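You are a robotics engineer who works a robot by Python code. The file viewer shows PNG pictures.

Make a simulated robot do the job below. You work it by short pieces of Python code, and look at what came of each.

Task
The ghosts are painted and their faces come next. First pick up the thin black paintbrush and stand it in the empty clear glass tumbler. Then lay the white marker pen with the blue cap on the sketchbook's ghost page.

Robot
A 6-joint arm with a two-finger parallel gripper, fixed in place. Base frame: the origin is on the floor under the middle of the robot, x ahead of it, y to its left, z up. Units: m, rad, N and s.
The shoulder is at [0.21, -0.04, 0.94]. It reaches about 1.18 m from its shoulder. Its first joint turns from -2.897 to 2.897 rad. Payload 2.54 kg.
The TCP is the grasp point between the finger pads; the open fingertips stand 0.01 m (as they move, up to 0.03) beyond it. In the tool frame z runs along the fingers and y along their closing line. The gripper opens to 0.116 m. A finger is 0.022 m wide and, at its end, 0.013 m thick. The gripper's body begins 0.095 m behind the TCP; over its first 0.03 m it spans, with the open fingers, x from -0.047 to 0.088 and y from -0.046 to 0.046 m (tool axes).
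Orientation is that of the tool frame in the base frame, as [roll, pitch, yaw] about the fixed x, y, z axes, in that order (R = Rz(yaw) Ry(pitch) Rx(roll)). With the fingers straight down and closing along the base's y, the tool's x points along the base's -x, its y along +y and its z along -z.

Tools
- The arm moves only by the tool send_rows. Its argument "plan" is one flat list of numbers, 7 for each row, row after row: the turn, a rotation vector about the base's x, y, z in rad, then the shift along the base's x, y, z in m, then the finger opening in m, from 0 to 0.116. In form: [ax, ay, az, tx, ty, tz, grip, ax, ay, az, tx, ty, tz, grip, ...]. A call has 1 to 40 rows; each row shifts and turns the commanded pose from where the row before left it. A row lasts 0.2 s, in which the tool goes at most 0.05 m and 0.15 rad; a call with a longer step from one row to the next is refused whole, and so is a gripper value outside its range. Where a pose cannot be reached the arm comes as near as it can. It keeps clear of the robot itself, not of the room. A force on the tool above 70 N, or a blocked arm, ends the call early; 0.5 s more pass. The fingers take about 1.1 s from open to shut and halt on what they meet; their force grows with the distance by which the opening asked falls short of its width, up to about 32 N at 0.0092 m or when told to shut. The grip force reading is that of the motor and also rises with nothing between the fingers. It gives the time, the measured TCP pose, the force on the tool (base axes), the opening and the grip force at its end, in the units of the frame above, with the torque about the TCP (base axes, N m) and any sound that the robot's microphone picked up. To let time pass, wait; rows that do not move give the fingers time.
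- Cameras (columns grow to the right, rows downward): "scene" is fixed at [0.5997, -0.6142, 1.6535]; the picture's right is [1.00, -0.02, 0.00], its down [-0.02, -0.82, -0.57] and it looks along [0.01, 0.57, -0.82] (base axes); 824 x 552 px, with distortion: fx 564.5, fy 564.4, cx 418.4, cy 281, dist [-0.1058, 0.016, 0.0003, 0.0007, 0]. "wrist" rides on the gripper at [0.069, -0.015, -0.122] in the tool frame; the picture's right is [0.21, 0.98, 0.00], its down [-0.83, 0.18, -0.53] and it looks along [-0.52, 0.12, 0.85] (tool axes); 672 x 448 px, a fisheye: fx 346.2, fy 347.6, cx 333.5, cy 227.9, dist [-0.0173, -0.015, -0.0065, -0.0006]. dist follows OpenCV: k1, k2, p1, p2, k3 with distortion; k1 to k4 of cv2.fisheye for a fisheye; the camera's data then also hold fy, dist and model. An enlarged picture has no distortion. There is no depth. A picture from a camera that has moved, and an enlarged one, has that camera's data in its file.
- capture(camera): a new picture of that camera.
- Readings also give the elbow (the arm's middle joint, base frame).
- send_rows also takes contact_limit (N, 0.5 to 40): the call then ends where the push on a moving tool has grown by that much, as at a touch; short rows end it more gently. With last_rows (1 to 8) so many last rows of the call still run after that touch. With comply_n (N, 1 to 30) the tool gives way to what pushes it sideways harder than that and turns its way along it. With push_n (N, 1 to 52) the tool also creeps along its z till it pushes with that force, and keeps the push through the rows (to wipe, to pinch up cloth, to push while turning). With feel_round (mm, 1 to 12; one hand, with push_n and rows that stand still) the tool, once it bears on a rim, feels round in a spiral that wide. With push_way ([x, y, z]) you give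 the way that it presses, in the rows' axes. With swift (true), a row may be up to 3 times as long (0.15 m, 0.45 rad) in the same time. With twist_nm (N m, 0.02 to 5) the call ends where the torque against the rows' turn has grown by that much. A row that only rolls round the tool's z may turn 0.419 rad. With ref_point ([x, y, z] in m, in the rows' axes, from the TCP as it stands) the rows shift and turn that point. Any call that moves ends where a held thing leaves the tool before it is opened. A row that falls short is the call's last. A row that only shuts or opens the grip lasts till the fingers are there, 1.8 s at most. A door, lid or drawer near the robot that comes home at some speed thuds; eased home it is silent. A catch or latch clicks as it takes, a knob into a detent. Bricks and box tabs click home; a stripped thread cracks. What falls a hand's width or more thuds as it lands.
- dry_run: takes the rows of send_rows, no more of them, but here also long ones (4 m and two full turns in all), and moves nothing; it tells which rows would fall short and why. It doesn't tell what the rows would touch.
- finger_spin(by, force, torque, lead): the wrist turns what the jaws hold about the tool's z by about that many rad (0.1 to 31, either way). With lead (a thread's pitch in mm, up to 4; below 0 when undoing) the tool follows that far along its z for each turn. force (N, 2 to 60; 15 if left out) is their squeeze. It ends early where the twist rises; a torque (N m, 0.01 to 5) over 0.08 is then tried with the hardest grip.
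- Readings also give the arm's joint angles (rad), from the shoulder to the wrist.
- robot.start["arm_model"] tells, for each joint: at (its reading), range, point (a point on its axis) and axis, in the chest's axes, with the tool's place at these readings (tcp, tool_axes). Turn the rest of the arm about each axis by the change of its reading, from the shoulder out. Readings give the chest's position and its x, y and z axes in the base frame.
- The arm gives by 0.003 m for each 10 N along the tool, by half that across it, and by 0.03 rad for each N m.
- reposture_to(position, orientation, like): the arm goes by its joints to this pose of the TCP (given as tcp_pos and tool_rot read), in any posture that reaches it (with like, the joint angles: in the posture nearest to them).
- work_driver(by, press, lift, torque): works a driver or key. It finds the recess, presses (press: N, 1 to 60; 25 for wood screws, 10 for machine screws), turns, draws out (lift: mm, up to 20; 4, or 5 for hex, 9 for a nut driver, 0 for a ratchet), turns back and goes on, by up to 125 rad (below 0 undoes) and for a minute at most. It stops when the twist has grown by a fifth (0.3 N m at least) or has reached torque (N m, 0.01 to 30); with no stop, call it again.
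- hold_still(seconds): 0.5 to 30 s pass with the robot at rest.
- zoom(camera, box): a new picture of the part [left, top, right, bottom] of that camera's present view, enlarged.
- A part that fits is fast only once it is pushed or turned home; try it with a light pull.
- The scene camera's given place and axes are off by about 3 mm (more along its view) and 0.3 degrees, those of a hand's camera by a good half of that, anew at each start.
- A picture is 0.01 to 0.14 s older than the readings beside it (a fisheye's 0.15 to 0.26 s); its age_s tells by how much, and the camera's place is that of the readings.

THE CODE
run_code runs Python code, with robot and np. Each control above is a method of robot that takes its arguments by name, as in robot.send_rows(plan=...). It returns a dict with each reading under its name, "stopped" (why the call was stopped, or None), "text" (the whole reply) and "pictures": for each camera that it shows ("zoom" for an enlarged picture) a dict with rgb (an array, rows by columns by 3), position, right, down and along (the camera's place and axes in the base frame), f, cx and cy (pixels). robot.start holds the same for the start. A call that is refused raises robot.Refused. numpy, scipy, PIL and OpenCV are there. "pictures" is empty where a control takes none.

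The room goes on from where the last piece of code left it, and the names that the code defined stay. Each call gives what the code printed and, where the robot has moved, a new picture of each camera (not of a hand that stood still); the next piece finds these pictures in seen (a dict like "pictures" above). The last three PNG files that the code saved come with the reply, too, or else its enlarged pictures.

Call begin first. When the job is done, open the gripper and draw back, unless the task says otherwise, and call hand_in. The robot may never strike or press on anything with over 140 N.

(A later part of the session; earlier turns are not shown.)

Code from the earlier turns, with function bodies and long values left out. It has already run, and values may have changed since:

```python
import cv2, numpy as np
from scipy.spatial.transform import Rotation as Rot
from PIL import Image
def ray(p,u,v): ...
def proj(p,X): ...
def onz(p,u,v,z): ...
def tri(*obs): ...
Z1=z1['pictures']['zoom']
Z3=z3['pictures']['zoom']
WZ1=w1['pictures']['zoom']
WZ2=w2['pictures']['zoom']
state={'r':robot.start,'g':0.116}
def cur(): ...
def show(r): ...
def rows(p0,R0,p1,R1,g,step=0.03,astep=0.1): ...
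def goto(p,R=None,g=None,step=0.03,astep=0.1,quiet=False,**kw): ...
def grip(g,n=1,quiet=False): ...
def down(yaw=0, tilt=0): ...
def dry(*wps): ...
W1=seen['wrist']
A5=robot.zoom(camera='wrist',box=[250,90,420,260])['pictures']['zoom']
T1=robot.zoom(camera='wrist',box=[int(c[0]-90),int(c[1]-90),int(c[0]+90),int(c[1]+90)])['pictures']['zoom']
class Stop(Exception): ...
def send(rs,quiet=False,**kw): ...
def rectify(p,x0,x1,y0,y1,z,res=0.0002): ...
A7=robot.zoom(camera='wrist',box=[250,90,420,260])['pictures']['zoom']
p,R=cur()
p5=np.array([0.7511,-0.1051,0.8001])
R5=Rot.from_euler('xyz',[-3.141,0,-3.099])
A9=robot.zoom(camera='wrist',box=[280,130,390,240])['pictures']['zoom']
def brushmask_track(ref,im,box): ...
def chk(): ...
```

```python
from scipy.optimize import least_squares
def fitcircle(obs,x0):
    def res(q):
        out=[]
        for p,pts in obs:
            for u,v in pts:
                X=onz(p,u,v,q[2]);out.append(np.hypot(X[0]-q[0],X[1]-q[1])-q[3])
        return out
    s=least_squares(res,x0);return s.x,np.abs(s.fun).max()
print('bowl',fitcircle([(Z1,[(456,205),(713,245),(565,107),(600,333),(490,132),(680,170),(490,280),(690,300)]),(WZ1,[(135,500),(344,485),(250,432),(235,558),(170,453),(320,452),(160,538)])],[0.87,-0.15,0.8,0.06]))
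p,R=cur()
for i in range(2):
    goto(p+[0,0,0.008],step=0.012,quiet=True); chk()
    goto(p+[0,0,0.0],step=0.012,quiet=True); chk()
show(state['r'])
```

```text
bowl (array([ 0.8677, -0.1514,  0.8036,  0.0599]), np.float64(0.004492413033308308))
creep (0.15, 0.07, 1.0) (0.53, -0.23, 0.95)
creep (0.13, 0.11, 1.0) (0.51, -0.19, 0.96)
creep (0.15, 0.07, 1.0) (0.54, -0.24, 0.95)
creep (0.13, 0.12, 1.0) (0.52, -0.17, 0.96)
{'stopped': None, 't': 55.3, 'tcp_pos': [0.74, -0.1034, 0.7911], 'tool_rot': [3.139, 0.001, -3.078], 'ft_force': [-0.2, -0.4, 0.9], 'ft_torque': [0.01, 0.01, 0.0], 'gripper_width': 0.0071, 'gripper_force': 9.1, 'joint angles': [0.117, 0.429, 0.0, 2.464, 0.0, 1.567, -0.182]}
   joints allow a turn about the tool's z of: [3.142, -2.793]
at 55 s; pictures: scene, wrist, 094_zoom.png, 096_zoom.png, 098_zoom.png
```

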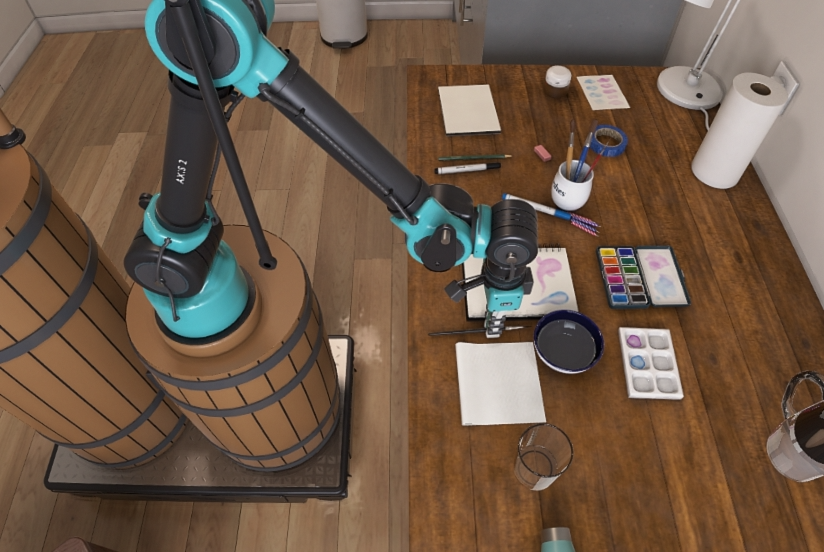

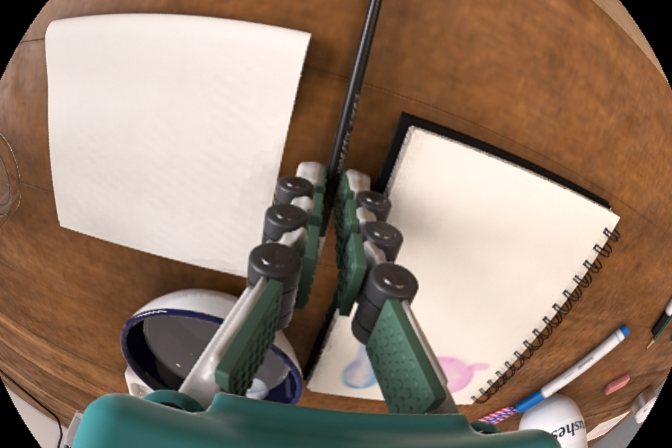

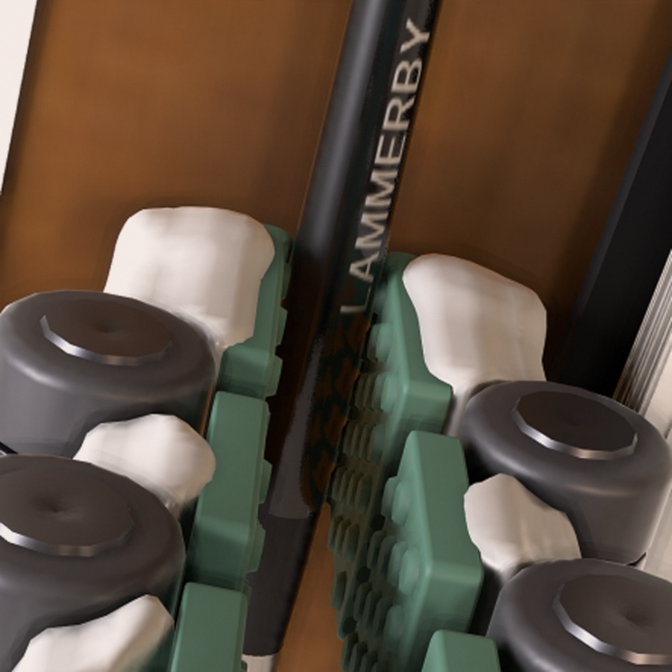

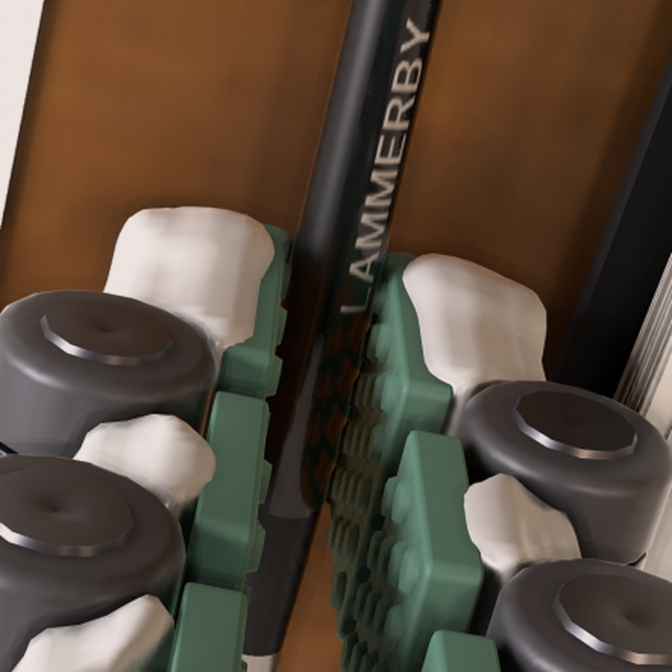

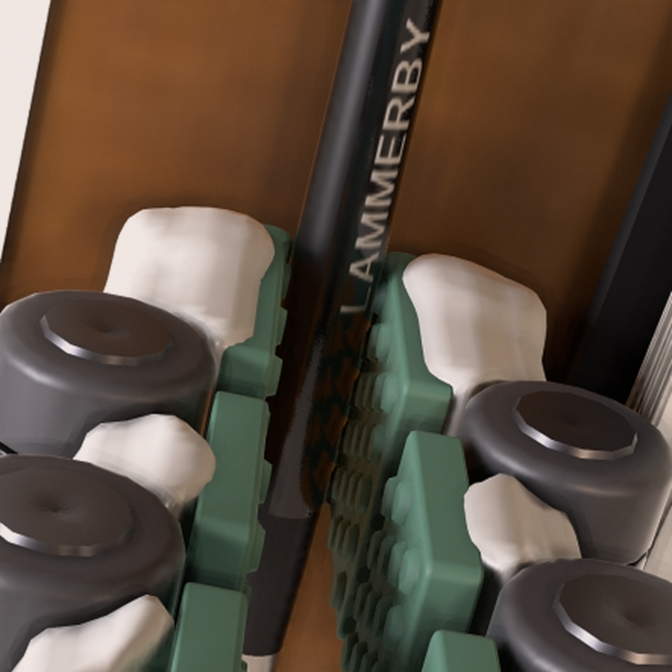

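```python
def chk2():
    z=robot.zoom(camera='wrist',box=[280,130,390,240])['pictures']['zoom']
    a=brushmask_track(A9['rgb'],z['rgb'],(338,230,380,320));b=brushmask_track(A9['rgb'],z['rgb'],(395,15,425,80))
    print(state['r']['tcp_pos'],state['r']['gripper_width'],state['r']['gripper_force'],a,b)
    if state['r']['gripper_width']<0.0062: raise Stop('hold changed')
for t in ([0.732,-0.103,0.805],[0.725,-0.103,0.825],[0.72,-0.105,0.85]):
    goto(t,step=0.004,quiet=True);chk2()
```

```text
[0.7331, -0.1042, 0.8064] 0.0071 9.3 (0.17, 0.09, 1.0) (0.59, -0.11, 0.94)
[0.7246, -0.1007, 0.8254] 0.0071 9.0 (0.19, 0.09, 1.0) (0.59, -0.09, 0.89)
[0.7198, -0.1046, 0.849] 0.0071 9.6 (0.2, 0.09, 0.99) (0.56, -0.13, 0.89)
at 60 s; pictures: scene, wrist, 101_zoom.png, 103_zoom.png, 105_zoom.png
```

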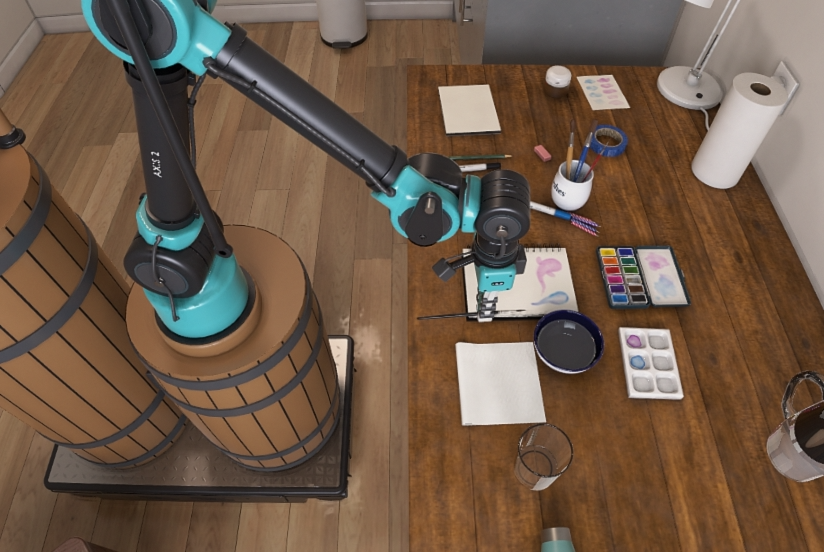

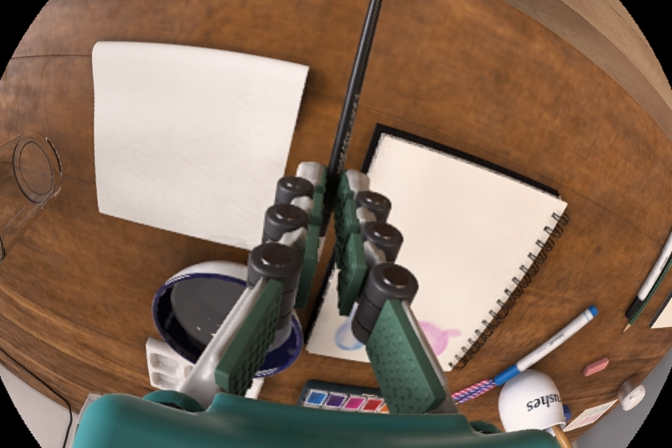

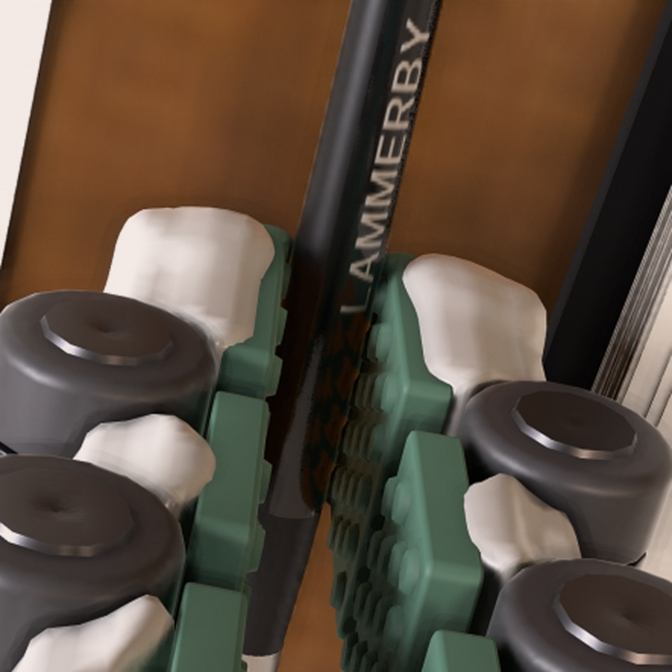

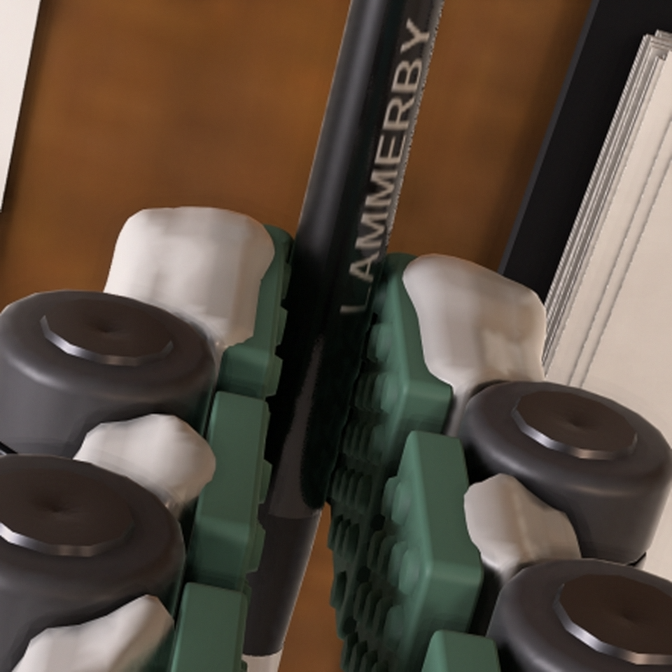

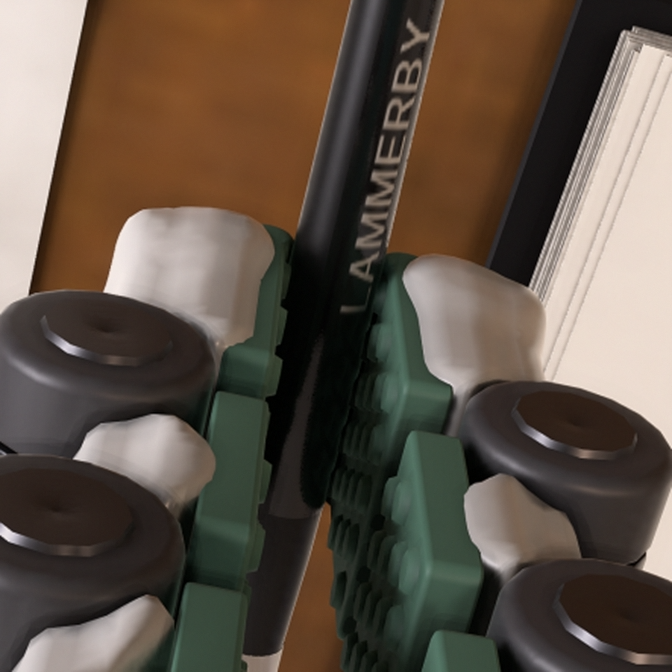

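```python
rimT1=[(199,395),(330,262),(240,296),(420,282),(225,473),(280,521),(360,540),(470,325)]
rimW=[(312,432),(513,438),(400,374),(415,501),(345,385),(480,392),(345,481),(480,486)]
rimS=[(257,205),(444,225),(340,122),(360,304),(285,141),(415,155),(285,270),(420,277)]
print('rim wrist',fitcircle([(T1,rimT1),(WZ2,rimW)],[0.79,-0.355,0.85,0.038]))
print('rim all',fitcircle([(T1,rimT1),(WZ2,rimW),(Z3,rimS)],[0.79,-0.355,0.85,0.038]))
print('rim T1+S',fitcircle([(T1,rimT1),(Z3,rimS)],[0.79,-0.355,0.85,0.038]))
ringT=[(317,285),(395,207),(400,367),(482,285),(340,340),(345,225)]
ringW=[(377,266),(493,269),(435,228),(435,308)]
ringS=[(257,268),(372,277),(310,214),(318,334)]
print('ring',fitcircle([(T1,ringT),(WZ2,ringW)],[0.79,-0.355,0.76,0.025]))
print('ring',fitcircle([(T1,ringT),(WZ2,ringW),(Z3,ringS)],[0.79,-0.355,0.76,0.025]))
inT=[(291,300),(320,360),(400,394)];inW=[(360,270),(432,327),(508,275),(385,312),(485,313)];inS=[(312,195),(391,280),(365,222)]
print('inner',fitcircle([(T1,inT),(WZ2,inW),(Z3,inS)],[0.79,-0.355,0.77,0.03]))
```

```text
rim wrist (array([ 0.7875, -0.3541,  0.8543,  0.039 ]), np.float64(0.000836342877648992))
rim all (array([ 0.7891, -0.3565,  0.8523,  0.0389]), np.float64(0.004971134729683115))
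rim T1+S (array([ 0.7916, -0.3571,  0.8445,  0.0394]), np.float64(0.00246597620913528))
ring (array([ 0.7865, -0.354 ,  0.7695,  0.0258]), np.float64(0.0009113615623597936))
ring (array([ 0.7894, -0.3563,  0.7649,  0.0262]), np.float64(0.006003175267532034))
inner (array([ 0.7908, -0.356 ,  0.7707,  0.0314]), np.float64(0.003350984996983615))
at 60 s; pictures: none, as the robot has not moved
```

```python
e=np.array([0.112,0,0.026]);SH=np.array([0.2097,-0.0405])
def poseE(E,tilt):
    E=np.array(E,float);yaw=np.arctan2(E[1]-SH[1],E[0]-SH[0]);R=down(yaw,np.radians(tilt));return E-R.apply(e),R
def endpos():
    p,R=cur();return p+R.apply(e)
wps=[poseE([0.62,-0.15,0.85],5),poseE([0.66,-0.22,0.875],35),poseE([0.72,-0.317,0.885],70),poseE([0.788,-0.3545,0.885],70),poseE([0.792,-0.357,0.772],70)]
for p,R in wps:print(p)
dry(*wps)
for p,R in wps[:3]:
    goto(p,R,step=0.008,astep=0.04,quiet=True);chk2();print(endpos(),state['r']['joint angles'])
```

```text
[ 0.7256 -0.1782  0.8857]
[ 0.7314 -0.2484  0.9605]
[ 0.7322 -0.3236  0.9991]
[ 0.8002 -0.3611  0.9991]
[ 0.8042 -0.3636  0.8861]
every row is in reach
[0.7262, -0.1796, 0.8869] 0.0071 9.1 (0.26, 0.16, 0.97) (0.7, -0.05, 0.91)
[ 0.6203 -0.1523  0.8514] [0.258, 0.229, 0.0, 2.231, -0.007, 1.485, -0.002]
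[0.731, -0.2466, 0.9589] 0.0071 9.4 (0.25, 0.1, 0.96) (0.68, -0.08, 0.89)
[ 0.6601 -0.2178  0.873 ] [0.379, -0.016, 0.0, 2.175, -0.002, 0.956, 0.007]
[0.732, -0.3229, 0.9995] 0.0071 8.9 (0.3, 0.18, 0.97) (0.71, -0.02, 0.85)
[ 0.7191 -0.3157  0.8855] [0.497, 0.012, 0.0, 2.428, 0.002, 0.356, 0.0]
at 69 s; pictures: scene, wrist, 109_zoom.png, 111_zoom.png, 113_zoom.png
```

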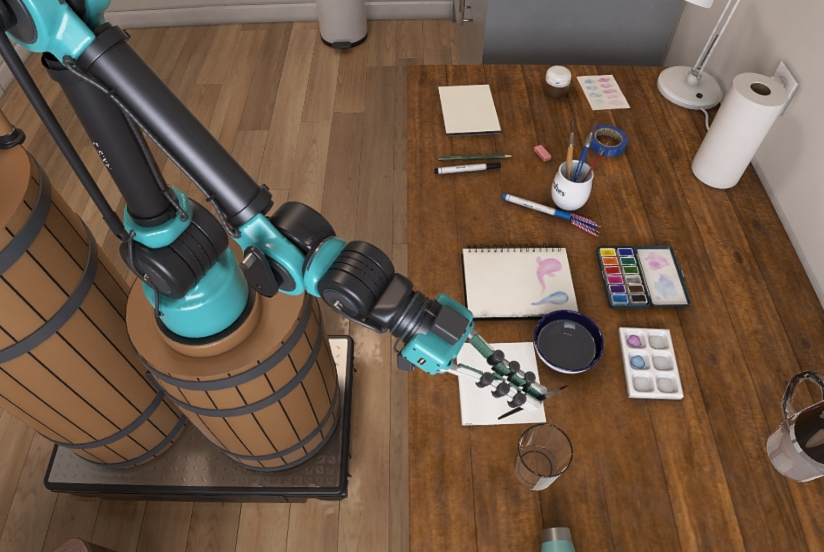

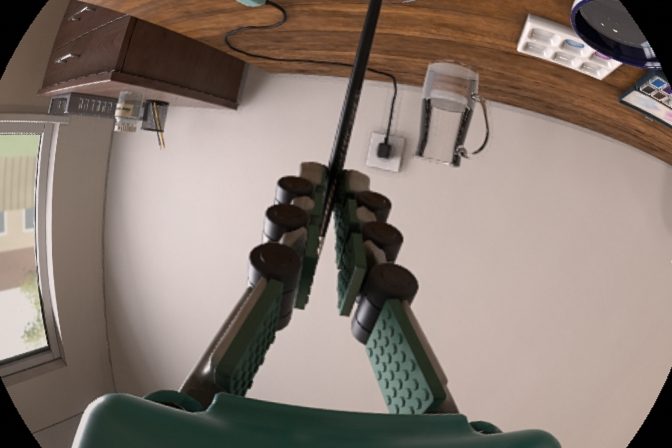

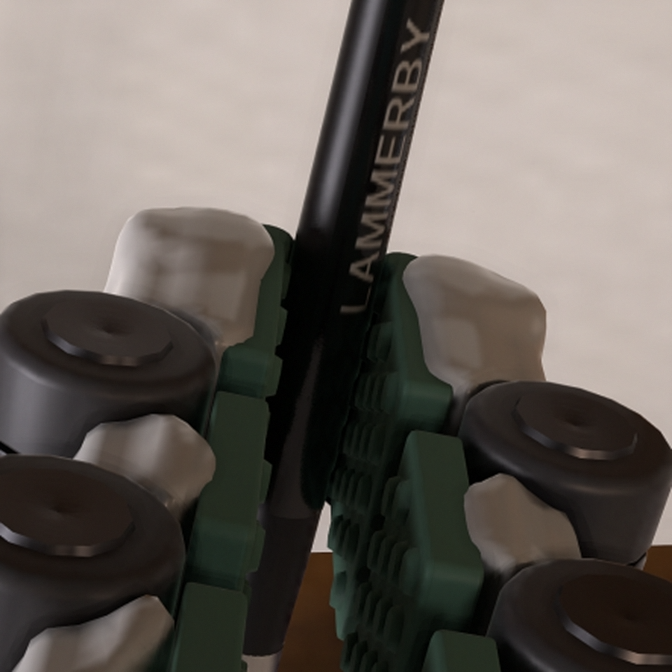

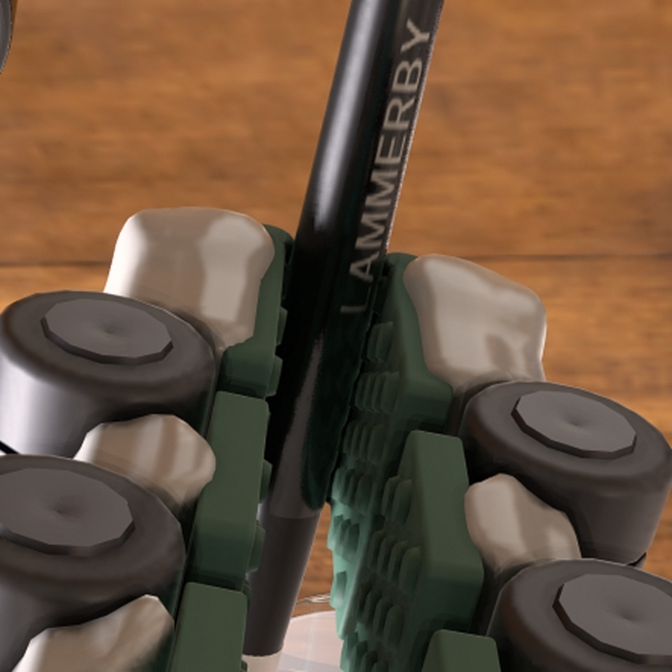

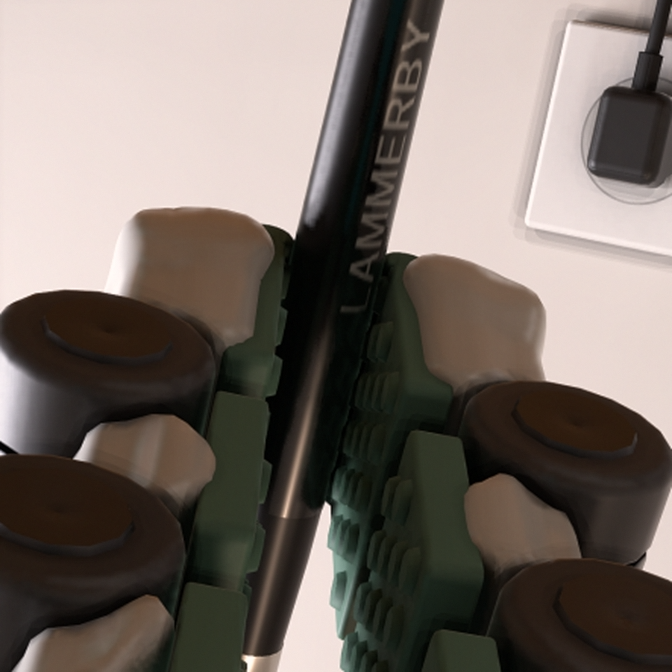

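```python
goto(*poseE([0.788,-0.3545,0.875],70),step=0.008,astep=0.04,quiet=True);chk2();print(endpos())
def overlay(name,box=[480,370,650,500],cam='scene'):
    z=robot.zoom(camera=cam,box=box)['pictures']['zoom'];im=z['rgb'].copy()
    p,R=cur()
    for X in (p+R.apply(e),p+R.apply([-0.078,0,0.023])):
        u,v=proj(z,X)[0];cv2.circle(im,(int(u),int(v)),4,(255,0,0),1)
    for zz,rr in ((0.853,0.039),(0.772,0.031)):
        for a in np.arange(0,6.28,0.3):
            u,v=proj(z,[0.788+rr*np.cos(a),-0.3545+rr*np.sin(a),zz])[0];cv2.circle(im,(int(u),int(v)),1,(0,255,0),-1)
    Image.fromarray(im).save(name);return z
z=overlay('ov1.png')
```

```text
[0.7996, -0.3624, 0.9885] 0.0071 8.5 (0.28, 0.11, 0.96) (0.69, -0.11, 0.86)
[ 0.7875 -0.3559  0.8743]
at 72 s; pictures: scene, wrist, ov1.png
```

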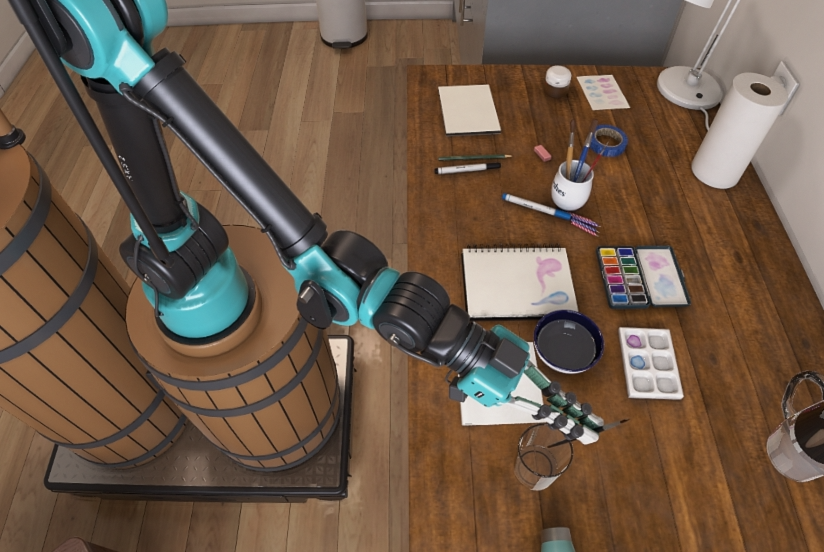

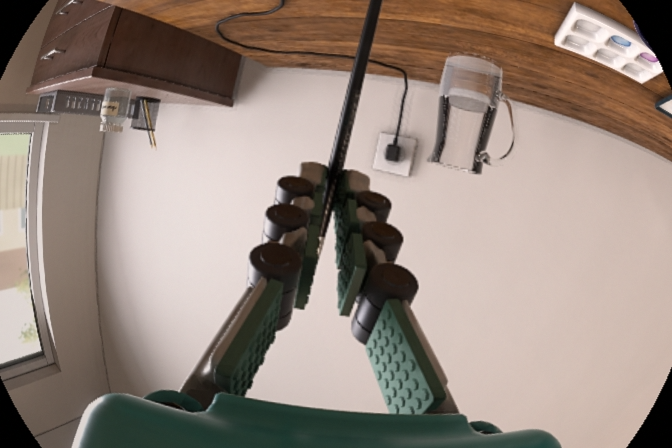

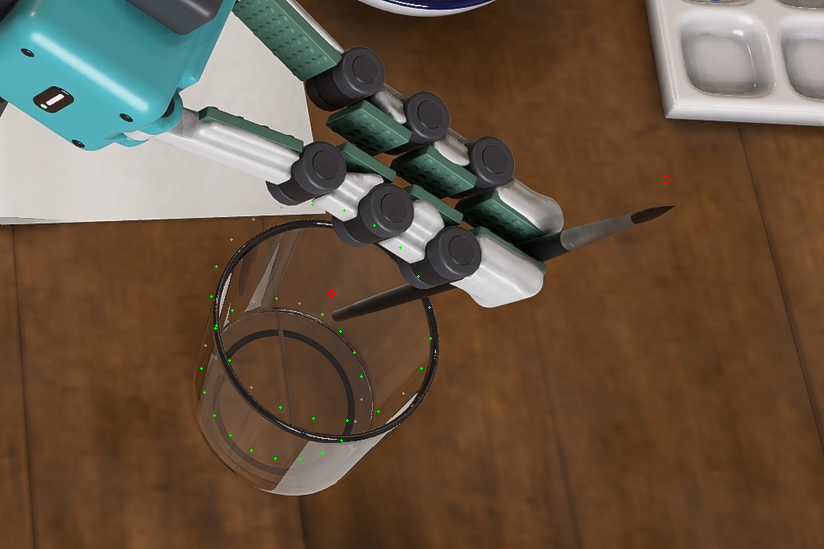

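```python
goto(*poseE([0.787,-0.352,0.82],70),step=0.005,astep=0.04,quiet=True);chk2();print(endpos())
z=overlay('ov1.png')
goto(*poseE([0.787,-0.352,0.785],70),step=0.004,astep=0.04,quiet=True);chk2();print(endpos())
z=overlay('ov2.png')
```

```text
[0.8025, -0.3596, 0.9363] 0.0071 8.9 (0.32, 0.12, 0.96) (0.72, -0.07, 0.86)
[ 0.7905 -0.3532  0.8221]
[0.7976, -0.3567, 0.8989] 0.0071 9.4 (0.31, 0.12, 0.96) (0.78, -0.04, 0.87)
[ 0.7856 -0.3503  0.7847]
at 77 s; pictures: scene, wrist, ov1.png, ov2.png
```

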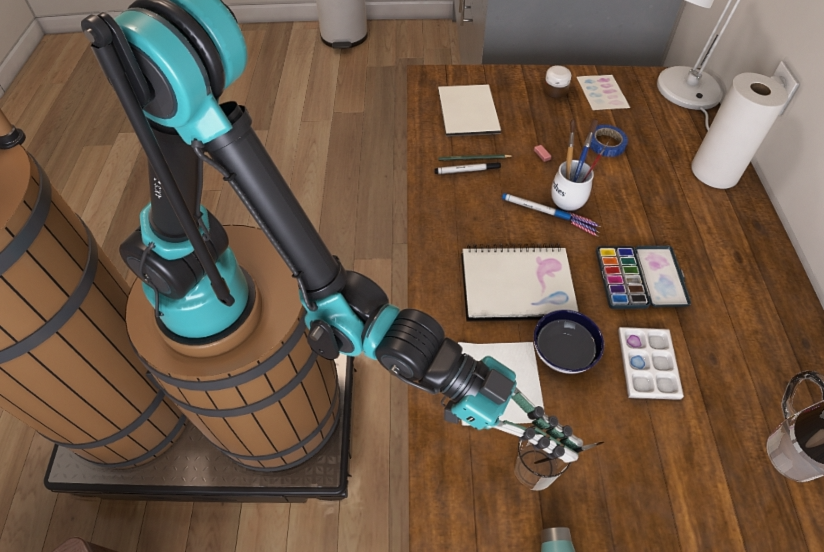

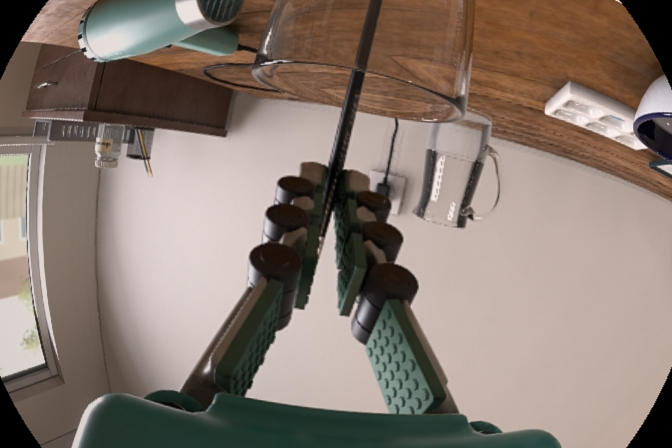

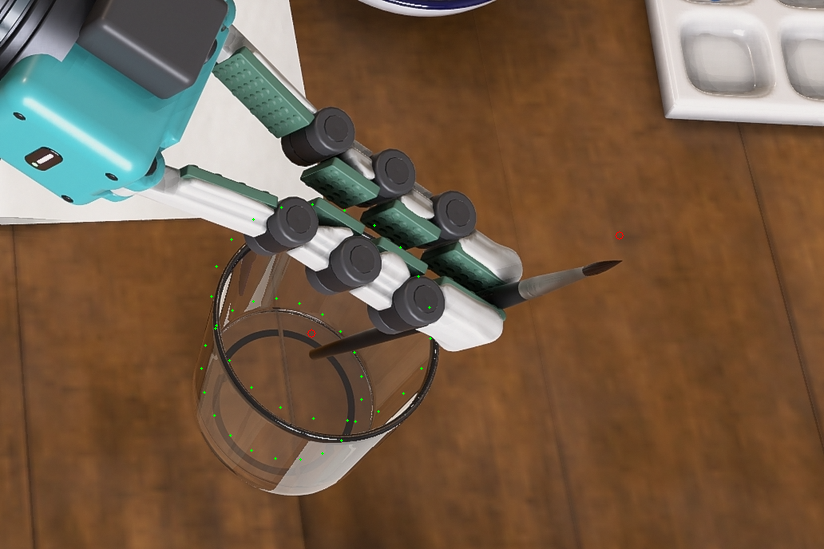

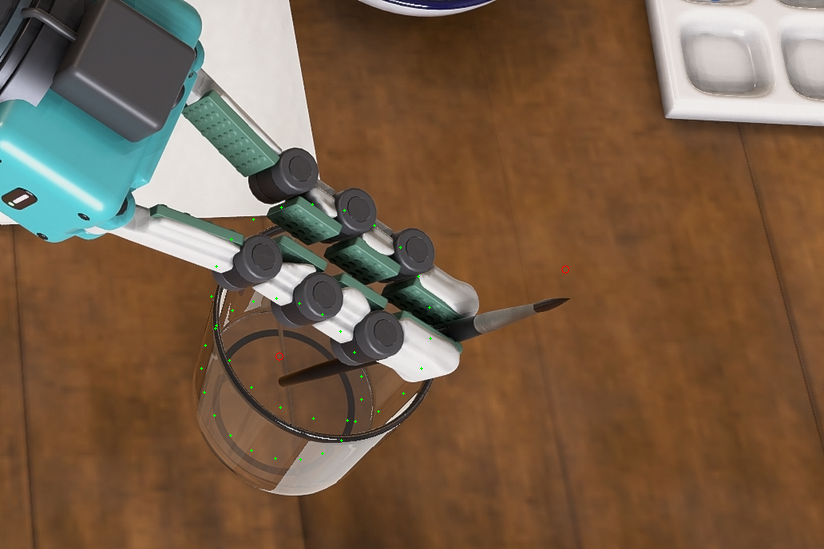

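```python
ref=robot.zoom(camera='wrist',box=[280,130,390,240])['pictures']['zoom']
for i in range(12):
    r=send([[0,0,0,0,0,-0.0015,0.004]]+[[0,0,0,0,0,0,0.004]]*3,quiet=True)
    z=robot.zoom(camera='wrist',box=[280,130,390,240])['pictures']['zoom']
    a=brushmask_track(ref['rgb'],z['rgb'],(338,230,380,320));b=brushmask_track(ref['rgb'],z['rgb'],(395,15,425,80))
    mf=r.get('mean force')
    print(endpos(),mf,r['gripper_width'],a,b)
    if abs(b[1])>1.0 or abs(a[1])>1 or (mf and mf[2]>0.8): break
z=overlay('ov2.png')
```

```text
[ 0.7857 -0.3507  0.7825] [0.41, 0.24, 0.07] 0.0071 (0.01, -0.02, 1.0) (-0.01, -0.02, 1.0)
[ 0.7853 -0.3515  0.7821] [0.01, 0.02, 0.06] 0.0071 (0.01, -0.02, 1.0) (0.0, -0.02, 1.0)
[ 0.7856 -0.3503  0.7797] [-0.05, 0.31, -0.1] 0.0071 (0.01, -0.01, 1.0) (0.01, 0.0, 1.0)
[ 0.7863 -0.3516  0.7776] [0.14, 0.4, -0.23] 0.0071 (0.02, -0.01, 1.0) (0.02, 0.01, 1.0)
[ 0.7836 -0.352   0.7779] [-0.15, -0.18, -0.68] 0.0071 (0.01, -0.01, 1.0) (0.03, 0.01, 1.0)
[ 0.7866 -0.3516  0.7758] [0.96, -0.64, 3.02] 0.0071 (-0.25, 0.56, 0.99) (-0.25, 0.76, 0.99)
at 82 s; pictures: scene, wrist, ov2.png
```

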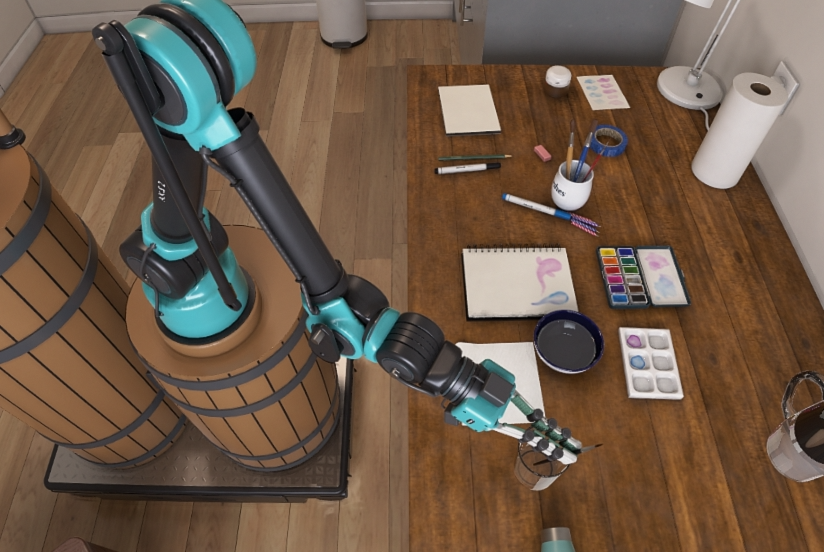

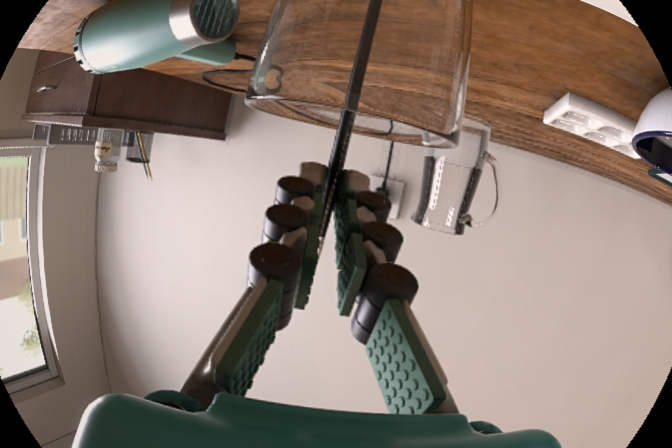

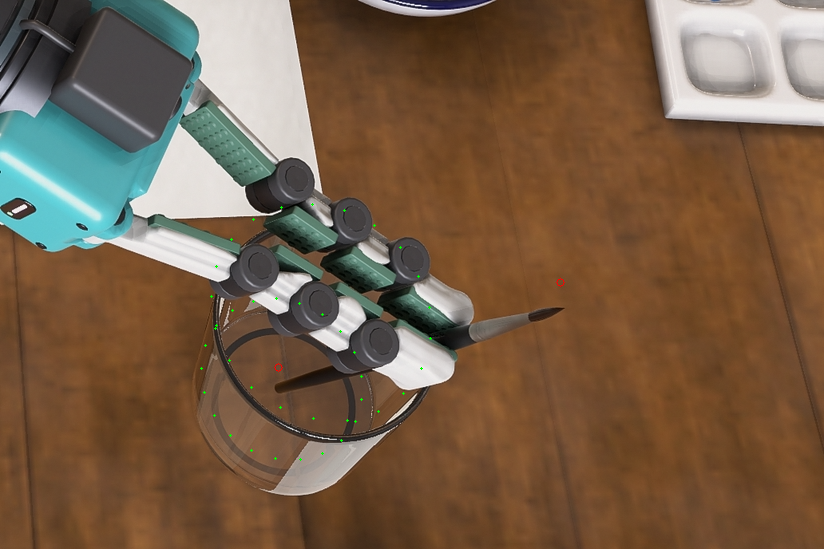

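```python
send([[0,0,0,0,0,0.0008,0.004]]+[[0,0,0,0,0,0,0.004]]*2)
grip(0.011,n=4)
grip(0.024,n=4)
r=robot.hold_still(seconds=1.5);state['r']=r;show(r)
z=overlay('ov2.png')
```

```text
{'stopped': None, 't': 82.6, 'tcp_pos': [0.7981, -0.3577, 0.8903], 'tool_rot': [-3.137, 1.223, 2.648], 'ft_force': [-0.2, 0.4, -1.1], 'ft_torque': [-0.01, 0.01, 0.03], 'gripper_width': 0.0071, 'gripper_force': 9.0, 'joint angles': [0.494, 0.445, 0.0, 2.766, -0.01, 0.346, 0.01]}
   mean force: [0.17, -0.04, -0.01] | joints allow a turn about the tool's z of: [2.967, -2.967]
{'stopped': None, 't': 84.0, 'tcp_pos': [0.7971, -0.3572, 0.8911], 'tool_rot': [-3.139, 1.223, 2.647], 'ft_force': [0.5, -0.8, 0.2], 'ft_torque': [0.02, 0.01, 0.0], 'gripper_width': 0.0108, 'gripper_force': 0.1, 'joint angles': [0.494, 0.442, 0.0, 2.765, -0.01, 0.347, 0.01]}
   mean force: [-0.28, 0.06, -0.18] | joints allow a turn about the tool's z of: [2.967, -2.967]
{'stopped': None, 't': 85.4, 'tcp_pos': [0.7976, -0.3577, 0.8908], 'tool_rot': [-3.139, 1.22, 2.645], 'ft_force': [0.8, 0.6, -0.3], 'ft_torque': [0.03, 0.03, 0.0], 'gripper_width': 0.0235, 'gripper_force': 0.0, 'joint angles': [0.494, 0.443, 0.0, 2.763, -0.009, 0.347, 0.009]}
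   mean force: [0.15, 0.1, -0.31] | joints allow a turn about the tool's z of: [2.967, -2.967]
{'stopped': None, 't': 86.9, 'tcp_pos': [0.7976, -0.3577, 0.8908], 'tool_rot': [-3.139, 1.22, 2.645], 'ft_force': [-0.6, -0.4, 0.1], 'ft_torque': [0.01, -0.03, 0.0], 'gripper_width': 0.0235, 'gripper_force': 0.2, 'joint angles': [0.494, 0.443, 0.0, 2.763, -0.009, 0.347, 0.009]}
   mean force: [-0.01, -0.15, -0.07]
at 87 s; pictures: scene, wrist, ov2.png
```

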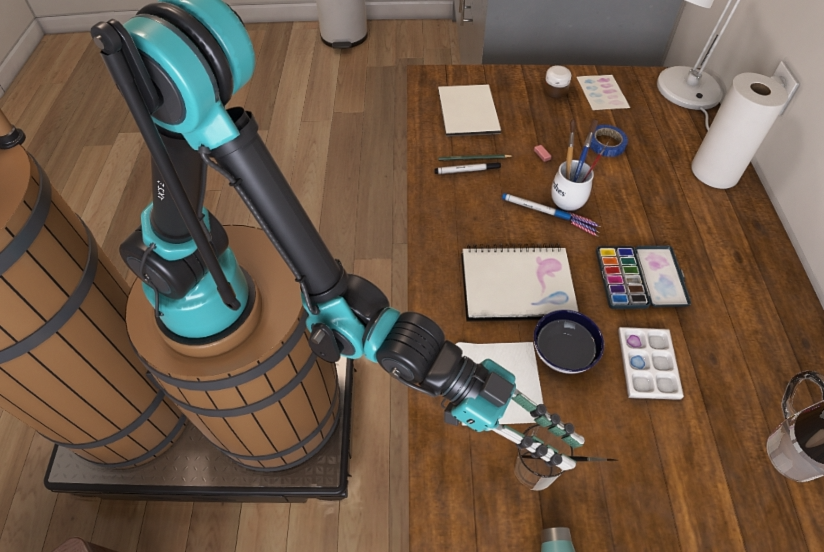

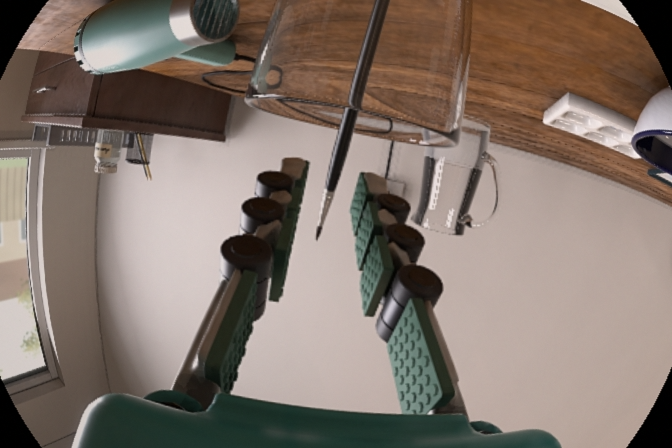

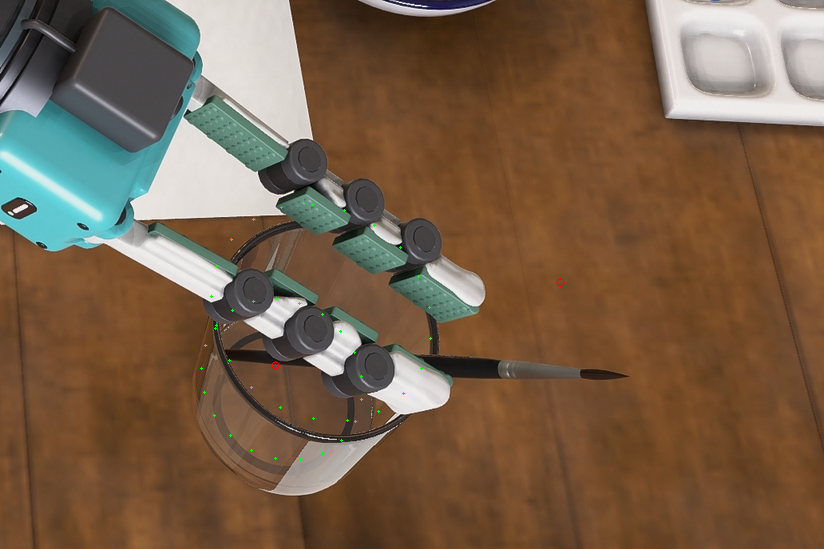

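```python
p,R=cur()
goto(p+R.apply([-0.01,0,-0.04])+[0,0,0.015],step=0.01,quiet=True)
goto([0.74,-0.326,1.0],step=0.02,quiet=True)
goto([0.72,-0.2,1.03],down(-0.3,0),step=0.03,astep=0.1,quiet=True)
r=goto([0.76,0.18,0.97],down(-0.3),g=0.03)
r=robot.hold_still(seconds=0.5);state['r']=r
Tz=robot.zoom(camera='scene',box=[480,390,650,503])['pictures']['zoom']
W3=robot.capture(camera='wrist')['pictures']['wrist']
```

```text
{'stopped': None, 't': 96.1, 'tcp_pos': [0.7578, 0.1788, 0.9688], 'tool_rot': [-3.137, -0.003, 2.84], 'ft_force': [-0.4, -0.7, -0.5], 'ft_torque': [-0.01, 0.0, -0.01], 'gripper_width': 0.0296, 'gripper_force': 0.1, 'joint angles': [-0.379, 0.286, 0.0, 1.965, 0.0, 1.574, 0.679]}
   joints allow a turn about the tool's z of: [2.269, -3.665]
at 97 s; pictures: scene, wrist, 152_zoom.png
```

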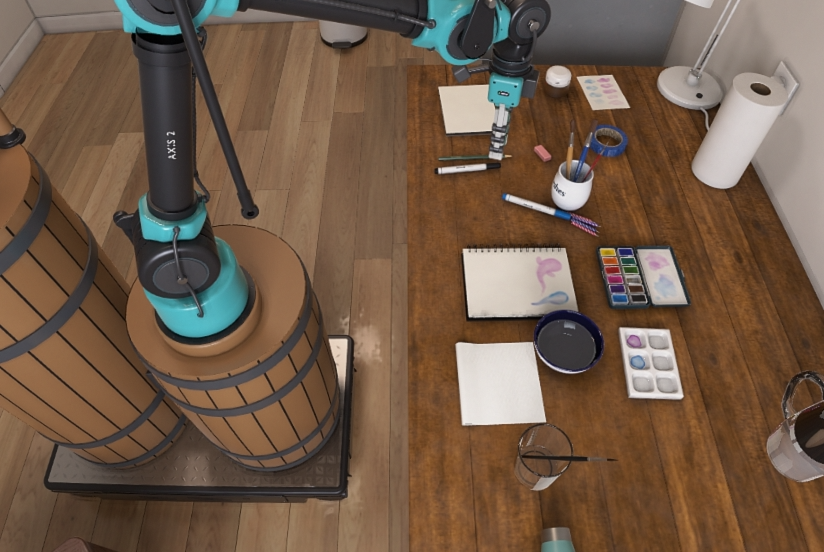

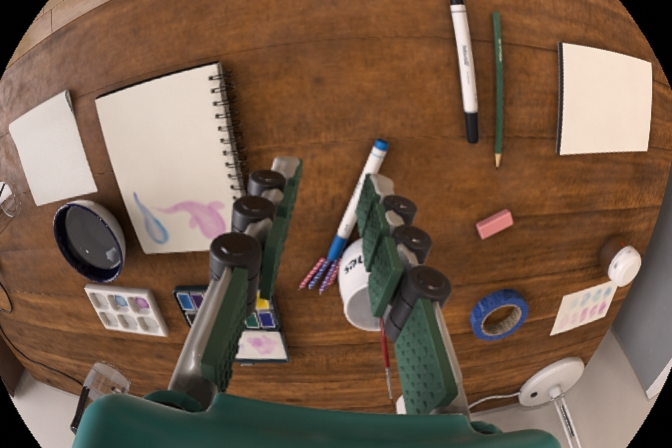

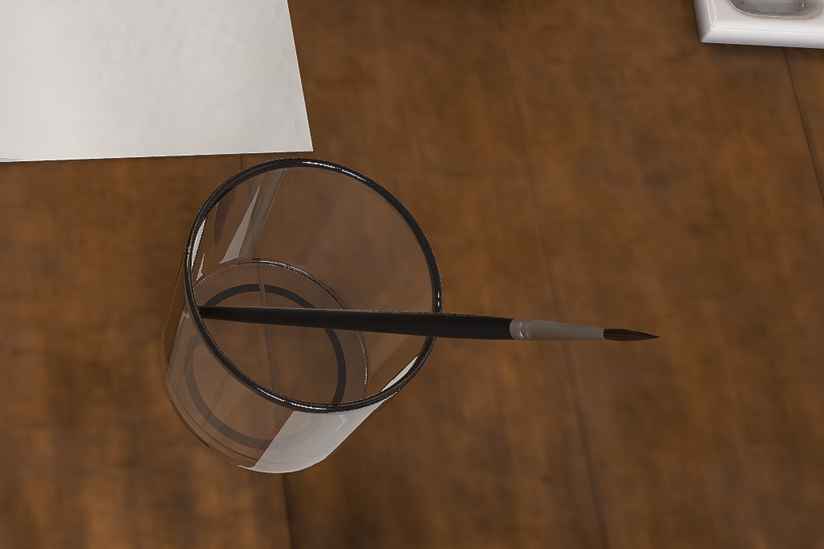

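```python
r=goto([0.78,0.13,0.96],down(-0.3),g=0.07)
r=robot.hold_still(seconds=0.5);state['r']=r
W4=robot.capture(camera='wrist')['pictures']['wrist']
M1=robot.zoom(camera='wrist',box=[300,90,560,400])['pictures']['zoom']
M2=robot.zoom(camera='scene',box=[480,115,660,245])['pictures']['zoom']
```

```text
{'stopped': None, 't': 97.6, 'tcp_pos': [0.7813, 0.1285, 0.9605], 'tool_rot': [3.139, -0.001, 2.841], 'ft_force': [0.1, 0.7, -0.3], 'ft_torque': [-0.02, 0.04, 0.01], 'gripper_width': 0.0695, 'gripper_force': 0.0, 'joint angles': [-0.286, 0.3, 0.0, 1.983, 0.002, 1.569, 0.586]}
   joints allow a turn about the tool's z of: [2.269, -3.491]
at 98 s; pictures: scene, wrist, 158_zoom.png, 159_zoom.png
```

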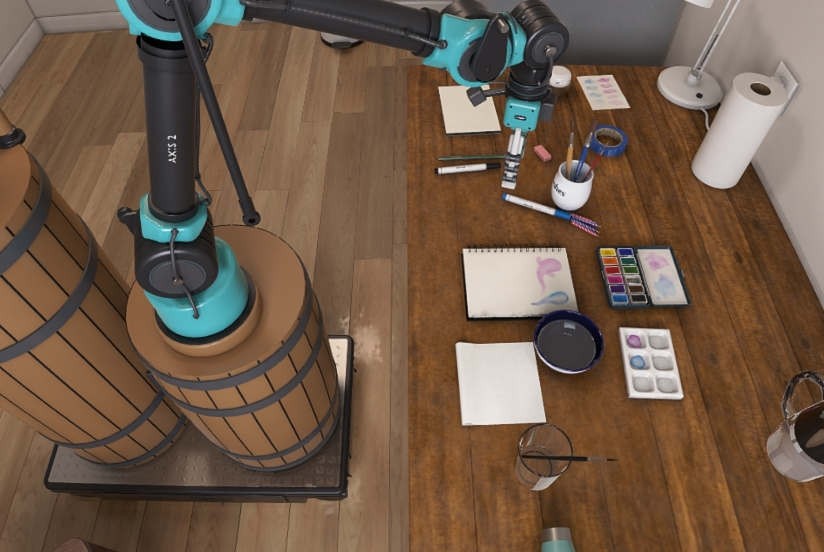

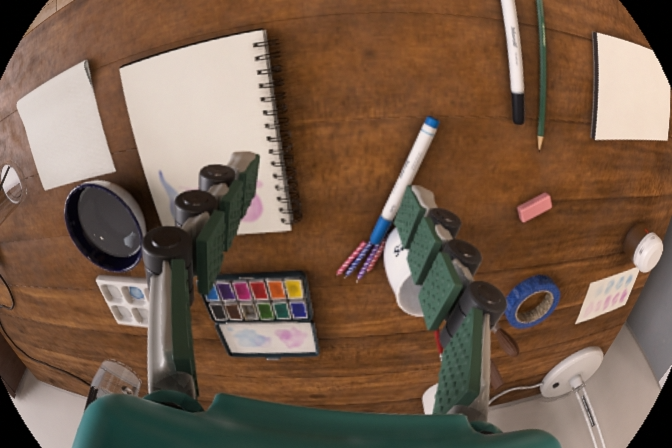

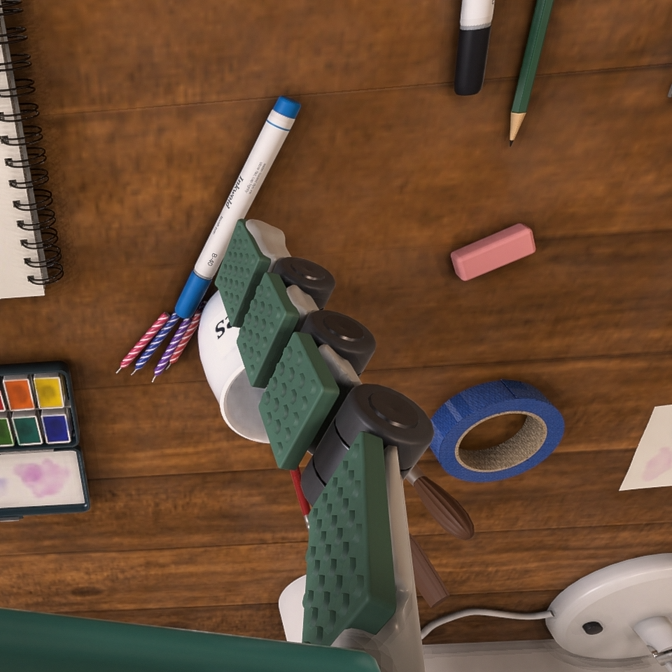

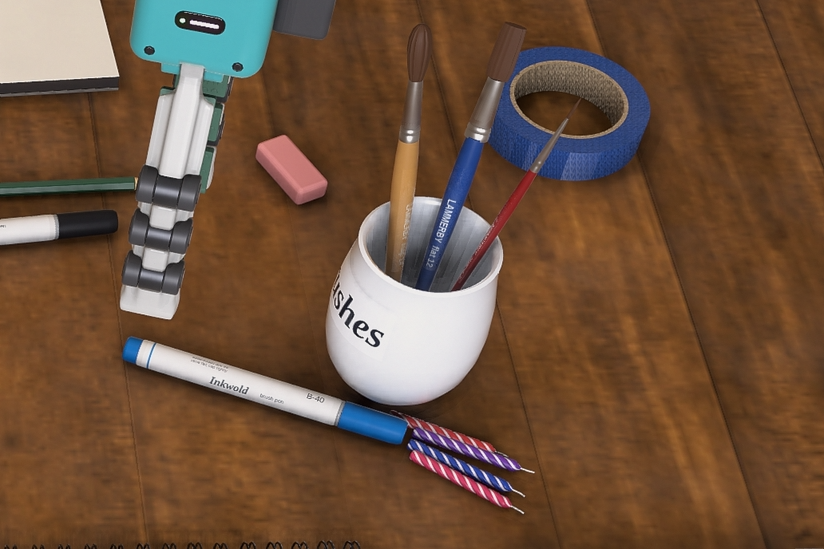

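```python
zm=0.766
t0=onz(M1,289,101,zm);t1=onz(M1,201,277,zm);t2=onz(M1,181,316,zm);print(t0,t1,t2,np.linalg.norm(t2-t0),np.arctan2(*(t2-t0)[[1,0]]))
print('scene',onz(M2,126,349,zm),onz(M2,340,416,zm),onz(M2,407,432,zm))
print('dia',np.linalg.norm(onz(M1,232,185,zm)-onz(M1,256,197,zm)))
print('yellow tip',tri((M2,421,24),(M1,471,537)),'blue tip',tri((M2,515,25),(M1,440,600)))
print('cup rim',fitcircle([(M2,[(358,240),(503,255),(425,198),(435,292),(380,207),(480,282)]),(W1,[(529,378),(565,375),(545,366)]),(M1,[(221,400),(235,430),(262,441),(235,375)])],[0.94,0.22,0.84,0.033]))
for u,v in [(122,68),(265,31),(292,231)]:print('page',onz(W4,u,v,0.772))
for u,v in [(374,109),(532,155),(454,315)]:print('page',onz(W1,u,v,0.772))
print('page z',tri((W4,122,68),(W1,374,109)),tri((W4,265,31),(W1,532,155)),tri((W4,292,231),(W1,454,315)))
im,xs,ys=rectify(W1,0.68,0.93,-0.10,0.10,0.772,res=0.0004)
im2,xs,ys=rectify(robot.zoom(camera='scene',box=[450,235,590,328])['pictures']['zoom'],0.68,0.93,-0.10,0.10,0.772,res=0.0004)
im2=im2.copy()
for x in np.arange(0.68,0.93,0.02):
    i=int(round((x-0.68)/0.0004));cv2.line(im2,(i,0),(i,10),(255,255,0),1);cv2.putText(im2,'%d'%round(x*100),(i,22),0,0.4,(255,255,0))
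for y in np.arange(-0.08,0.1,0.02):
    i=int(round((0.1-y)/0.0004));cv2.line(im2,(0,i),(10,i),(255,255,0),1);cv2.putText(im2,'%d'%round(y*100),(12,i),0,0.4,(255,255,0))
Image.fromarray(im2).save('page.png')
```

```text
[0.794  0.2223 0.766 ] [0.9018 0.1741 0.766 ] [0.9315 0.1605 0.766 ] 0.15075079378689638 -0.422786227895469
scene [0.7976 0.2169 0.766 ] [0.9023 0.1682 0.766 ] [0.9348 0.1567 0.766 ]
dia 0.01694241727606493
yellow tip (array([0.9185, 0.2547, 0.9455]), [np.float64(0.0012570055492179823), np.float64(0.0012570055492180721)]) blue tip (array([0.9621, 0.2522, 0.946 ]), [np.float64(0.0010430080101385434), np.float64(0.0010430080101384853)])
cup rim (array([0.9311, 0.204 , 0.8566, 0.0331]), np.float64(0.0109889132922378))
page [ 0.6988 -0.076   0.772 ]
page [0.6984 0.0756 0.772 ]
page [0.9034 0.0727 0.772 ]
page [ 0.7025 -0.0794  0.772 ]
page [0.7002 0.0785 0.772 ]
page [0.9085 0.0809 0.772 ]
page z (array([ 0.7008, -0.0785,  0.7694]), [np.float64(0.0022302097007838267), np.float64(0.002230209700783799)]) (array([0.699 , 0.0761, 0.7755]), [np.float64(0.0005516926085735005), np.float64(0.000551692608573572)]) (array([0.8989, 0.0741, 0.7809]), [np.float64(0.0009728005712639615), np.float64(0.0009728005712642217)])
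at 98 s; pictures: page.png
```

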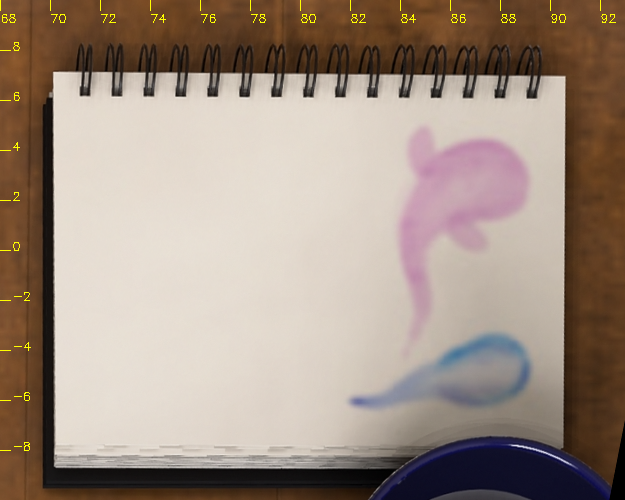

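```python
ym=-0.423;dm=np.array([np.cos(ym),np.sin(ym),0])
G=t0+0.060*dm;print(G)
goto([0.80,0.19,0.93],down(ym),g=0.028,quiet=True)
goto([G[0]-0.02,G[1]+0.009,0.86],down(ym),step=0.02,quiet=True)
r=goto([G[0],G[1],0.815],down(ym),step=0.01)
r=robot.hold_still(seconds=0.5);state['r']=r
M3=robot.zoom(camera='wrist',box=[230,40,450,280])['pictures']['zoom']
M4=robot.zoom(camera='scene',box=[470,105,650,235])['pictures']['zoom']
```

```text
[0.8487 0.1977 0.766 ]
{'stopped': None, 't': 102.3, 'tcp_pos': [0.8482, 0.1997, 0.8138], 'tool_rot': [3.139, 0.003, 2.722], 'ft_force': [0.1, -0.5, 0.5], 'ft_torque': [0.05, 0.03, -0.02], 'gripper_width': 0.0275, 'gripper_force': 0.0, 'joint angles': [-0.358, 0.635, 0.0, 2.217, 0.0, 1.566, 0.777]}
   joints allow a turn about the tool's z of: [2.094, -3.665]
at 103 s; pictures: scene, wrist, 166_zoom.png, 167_zoom.png
```

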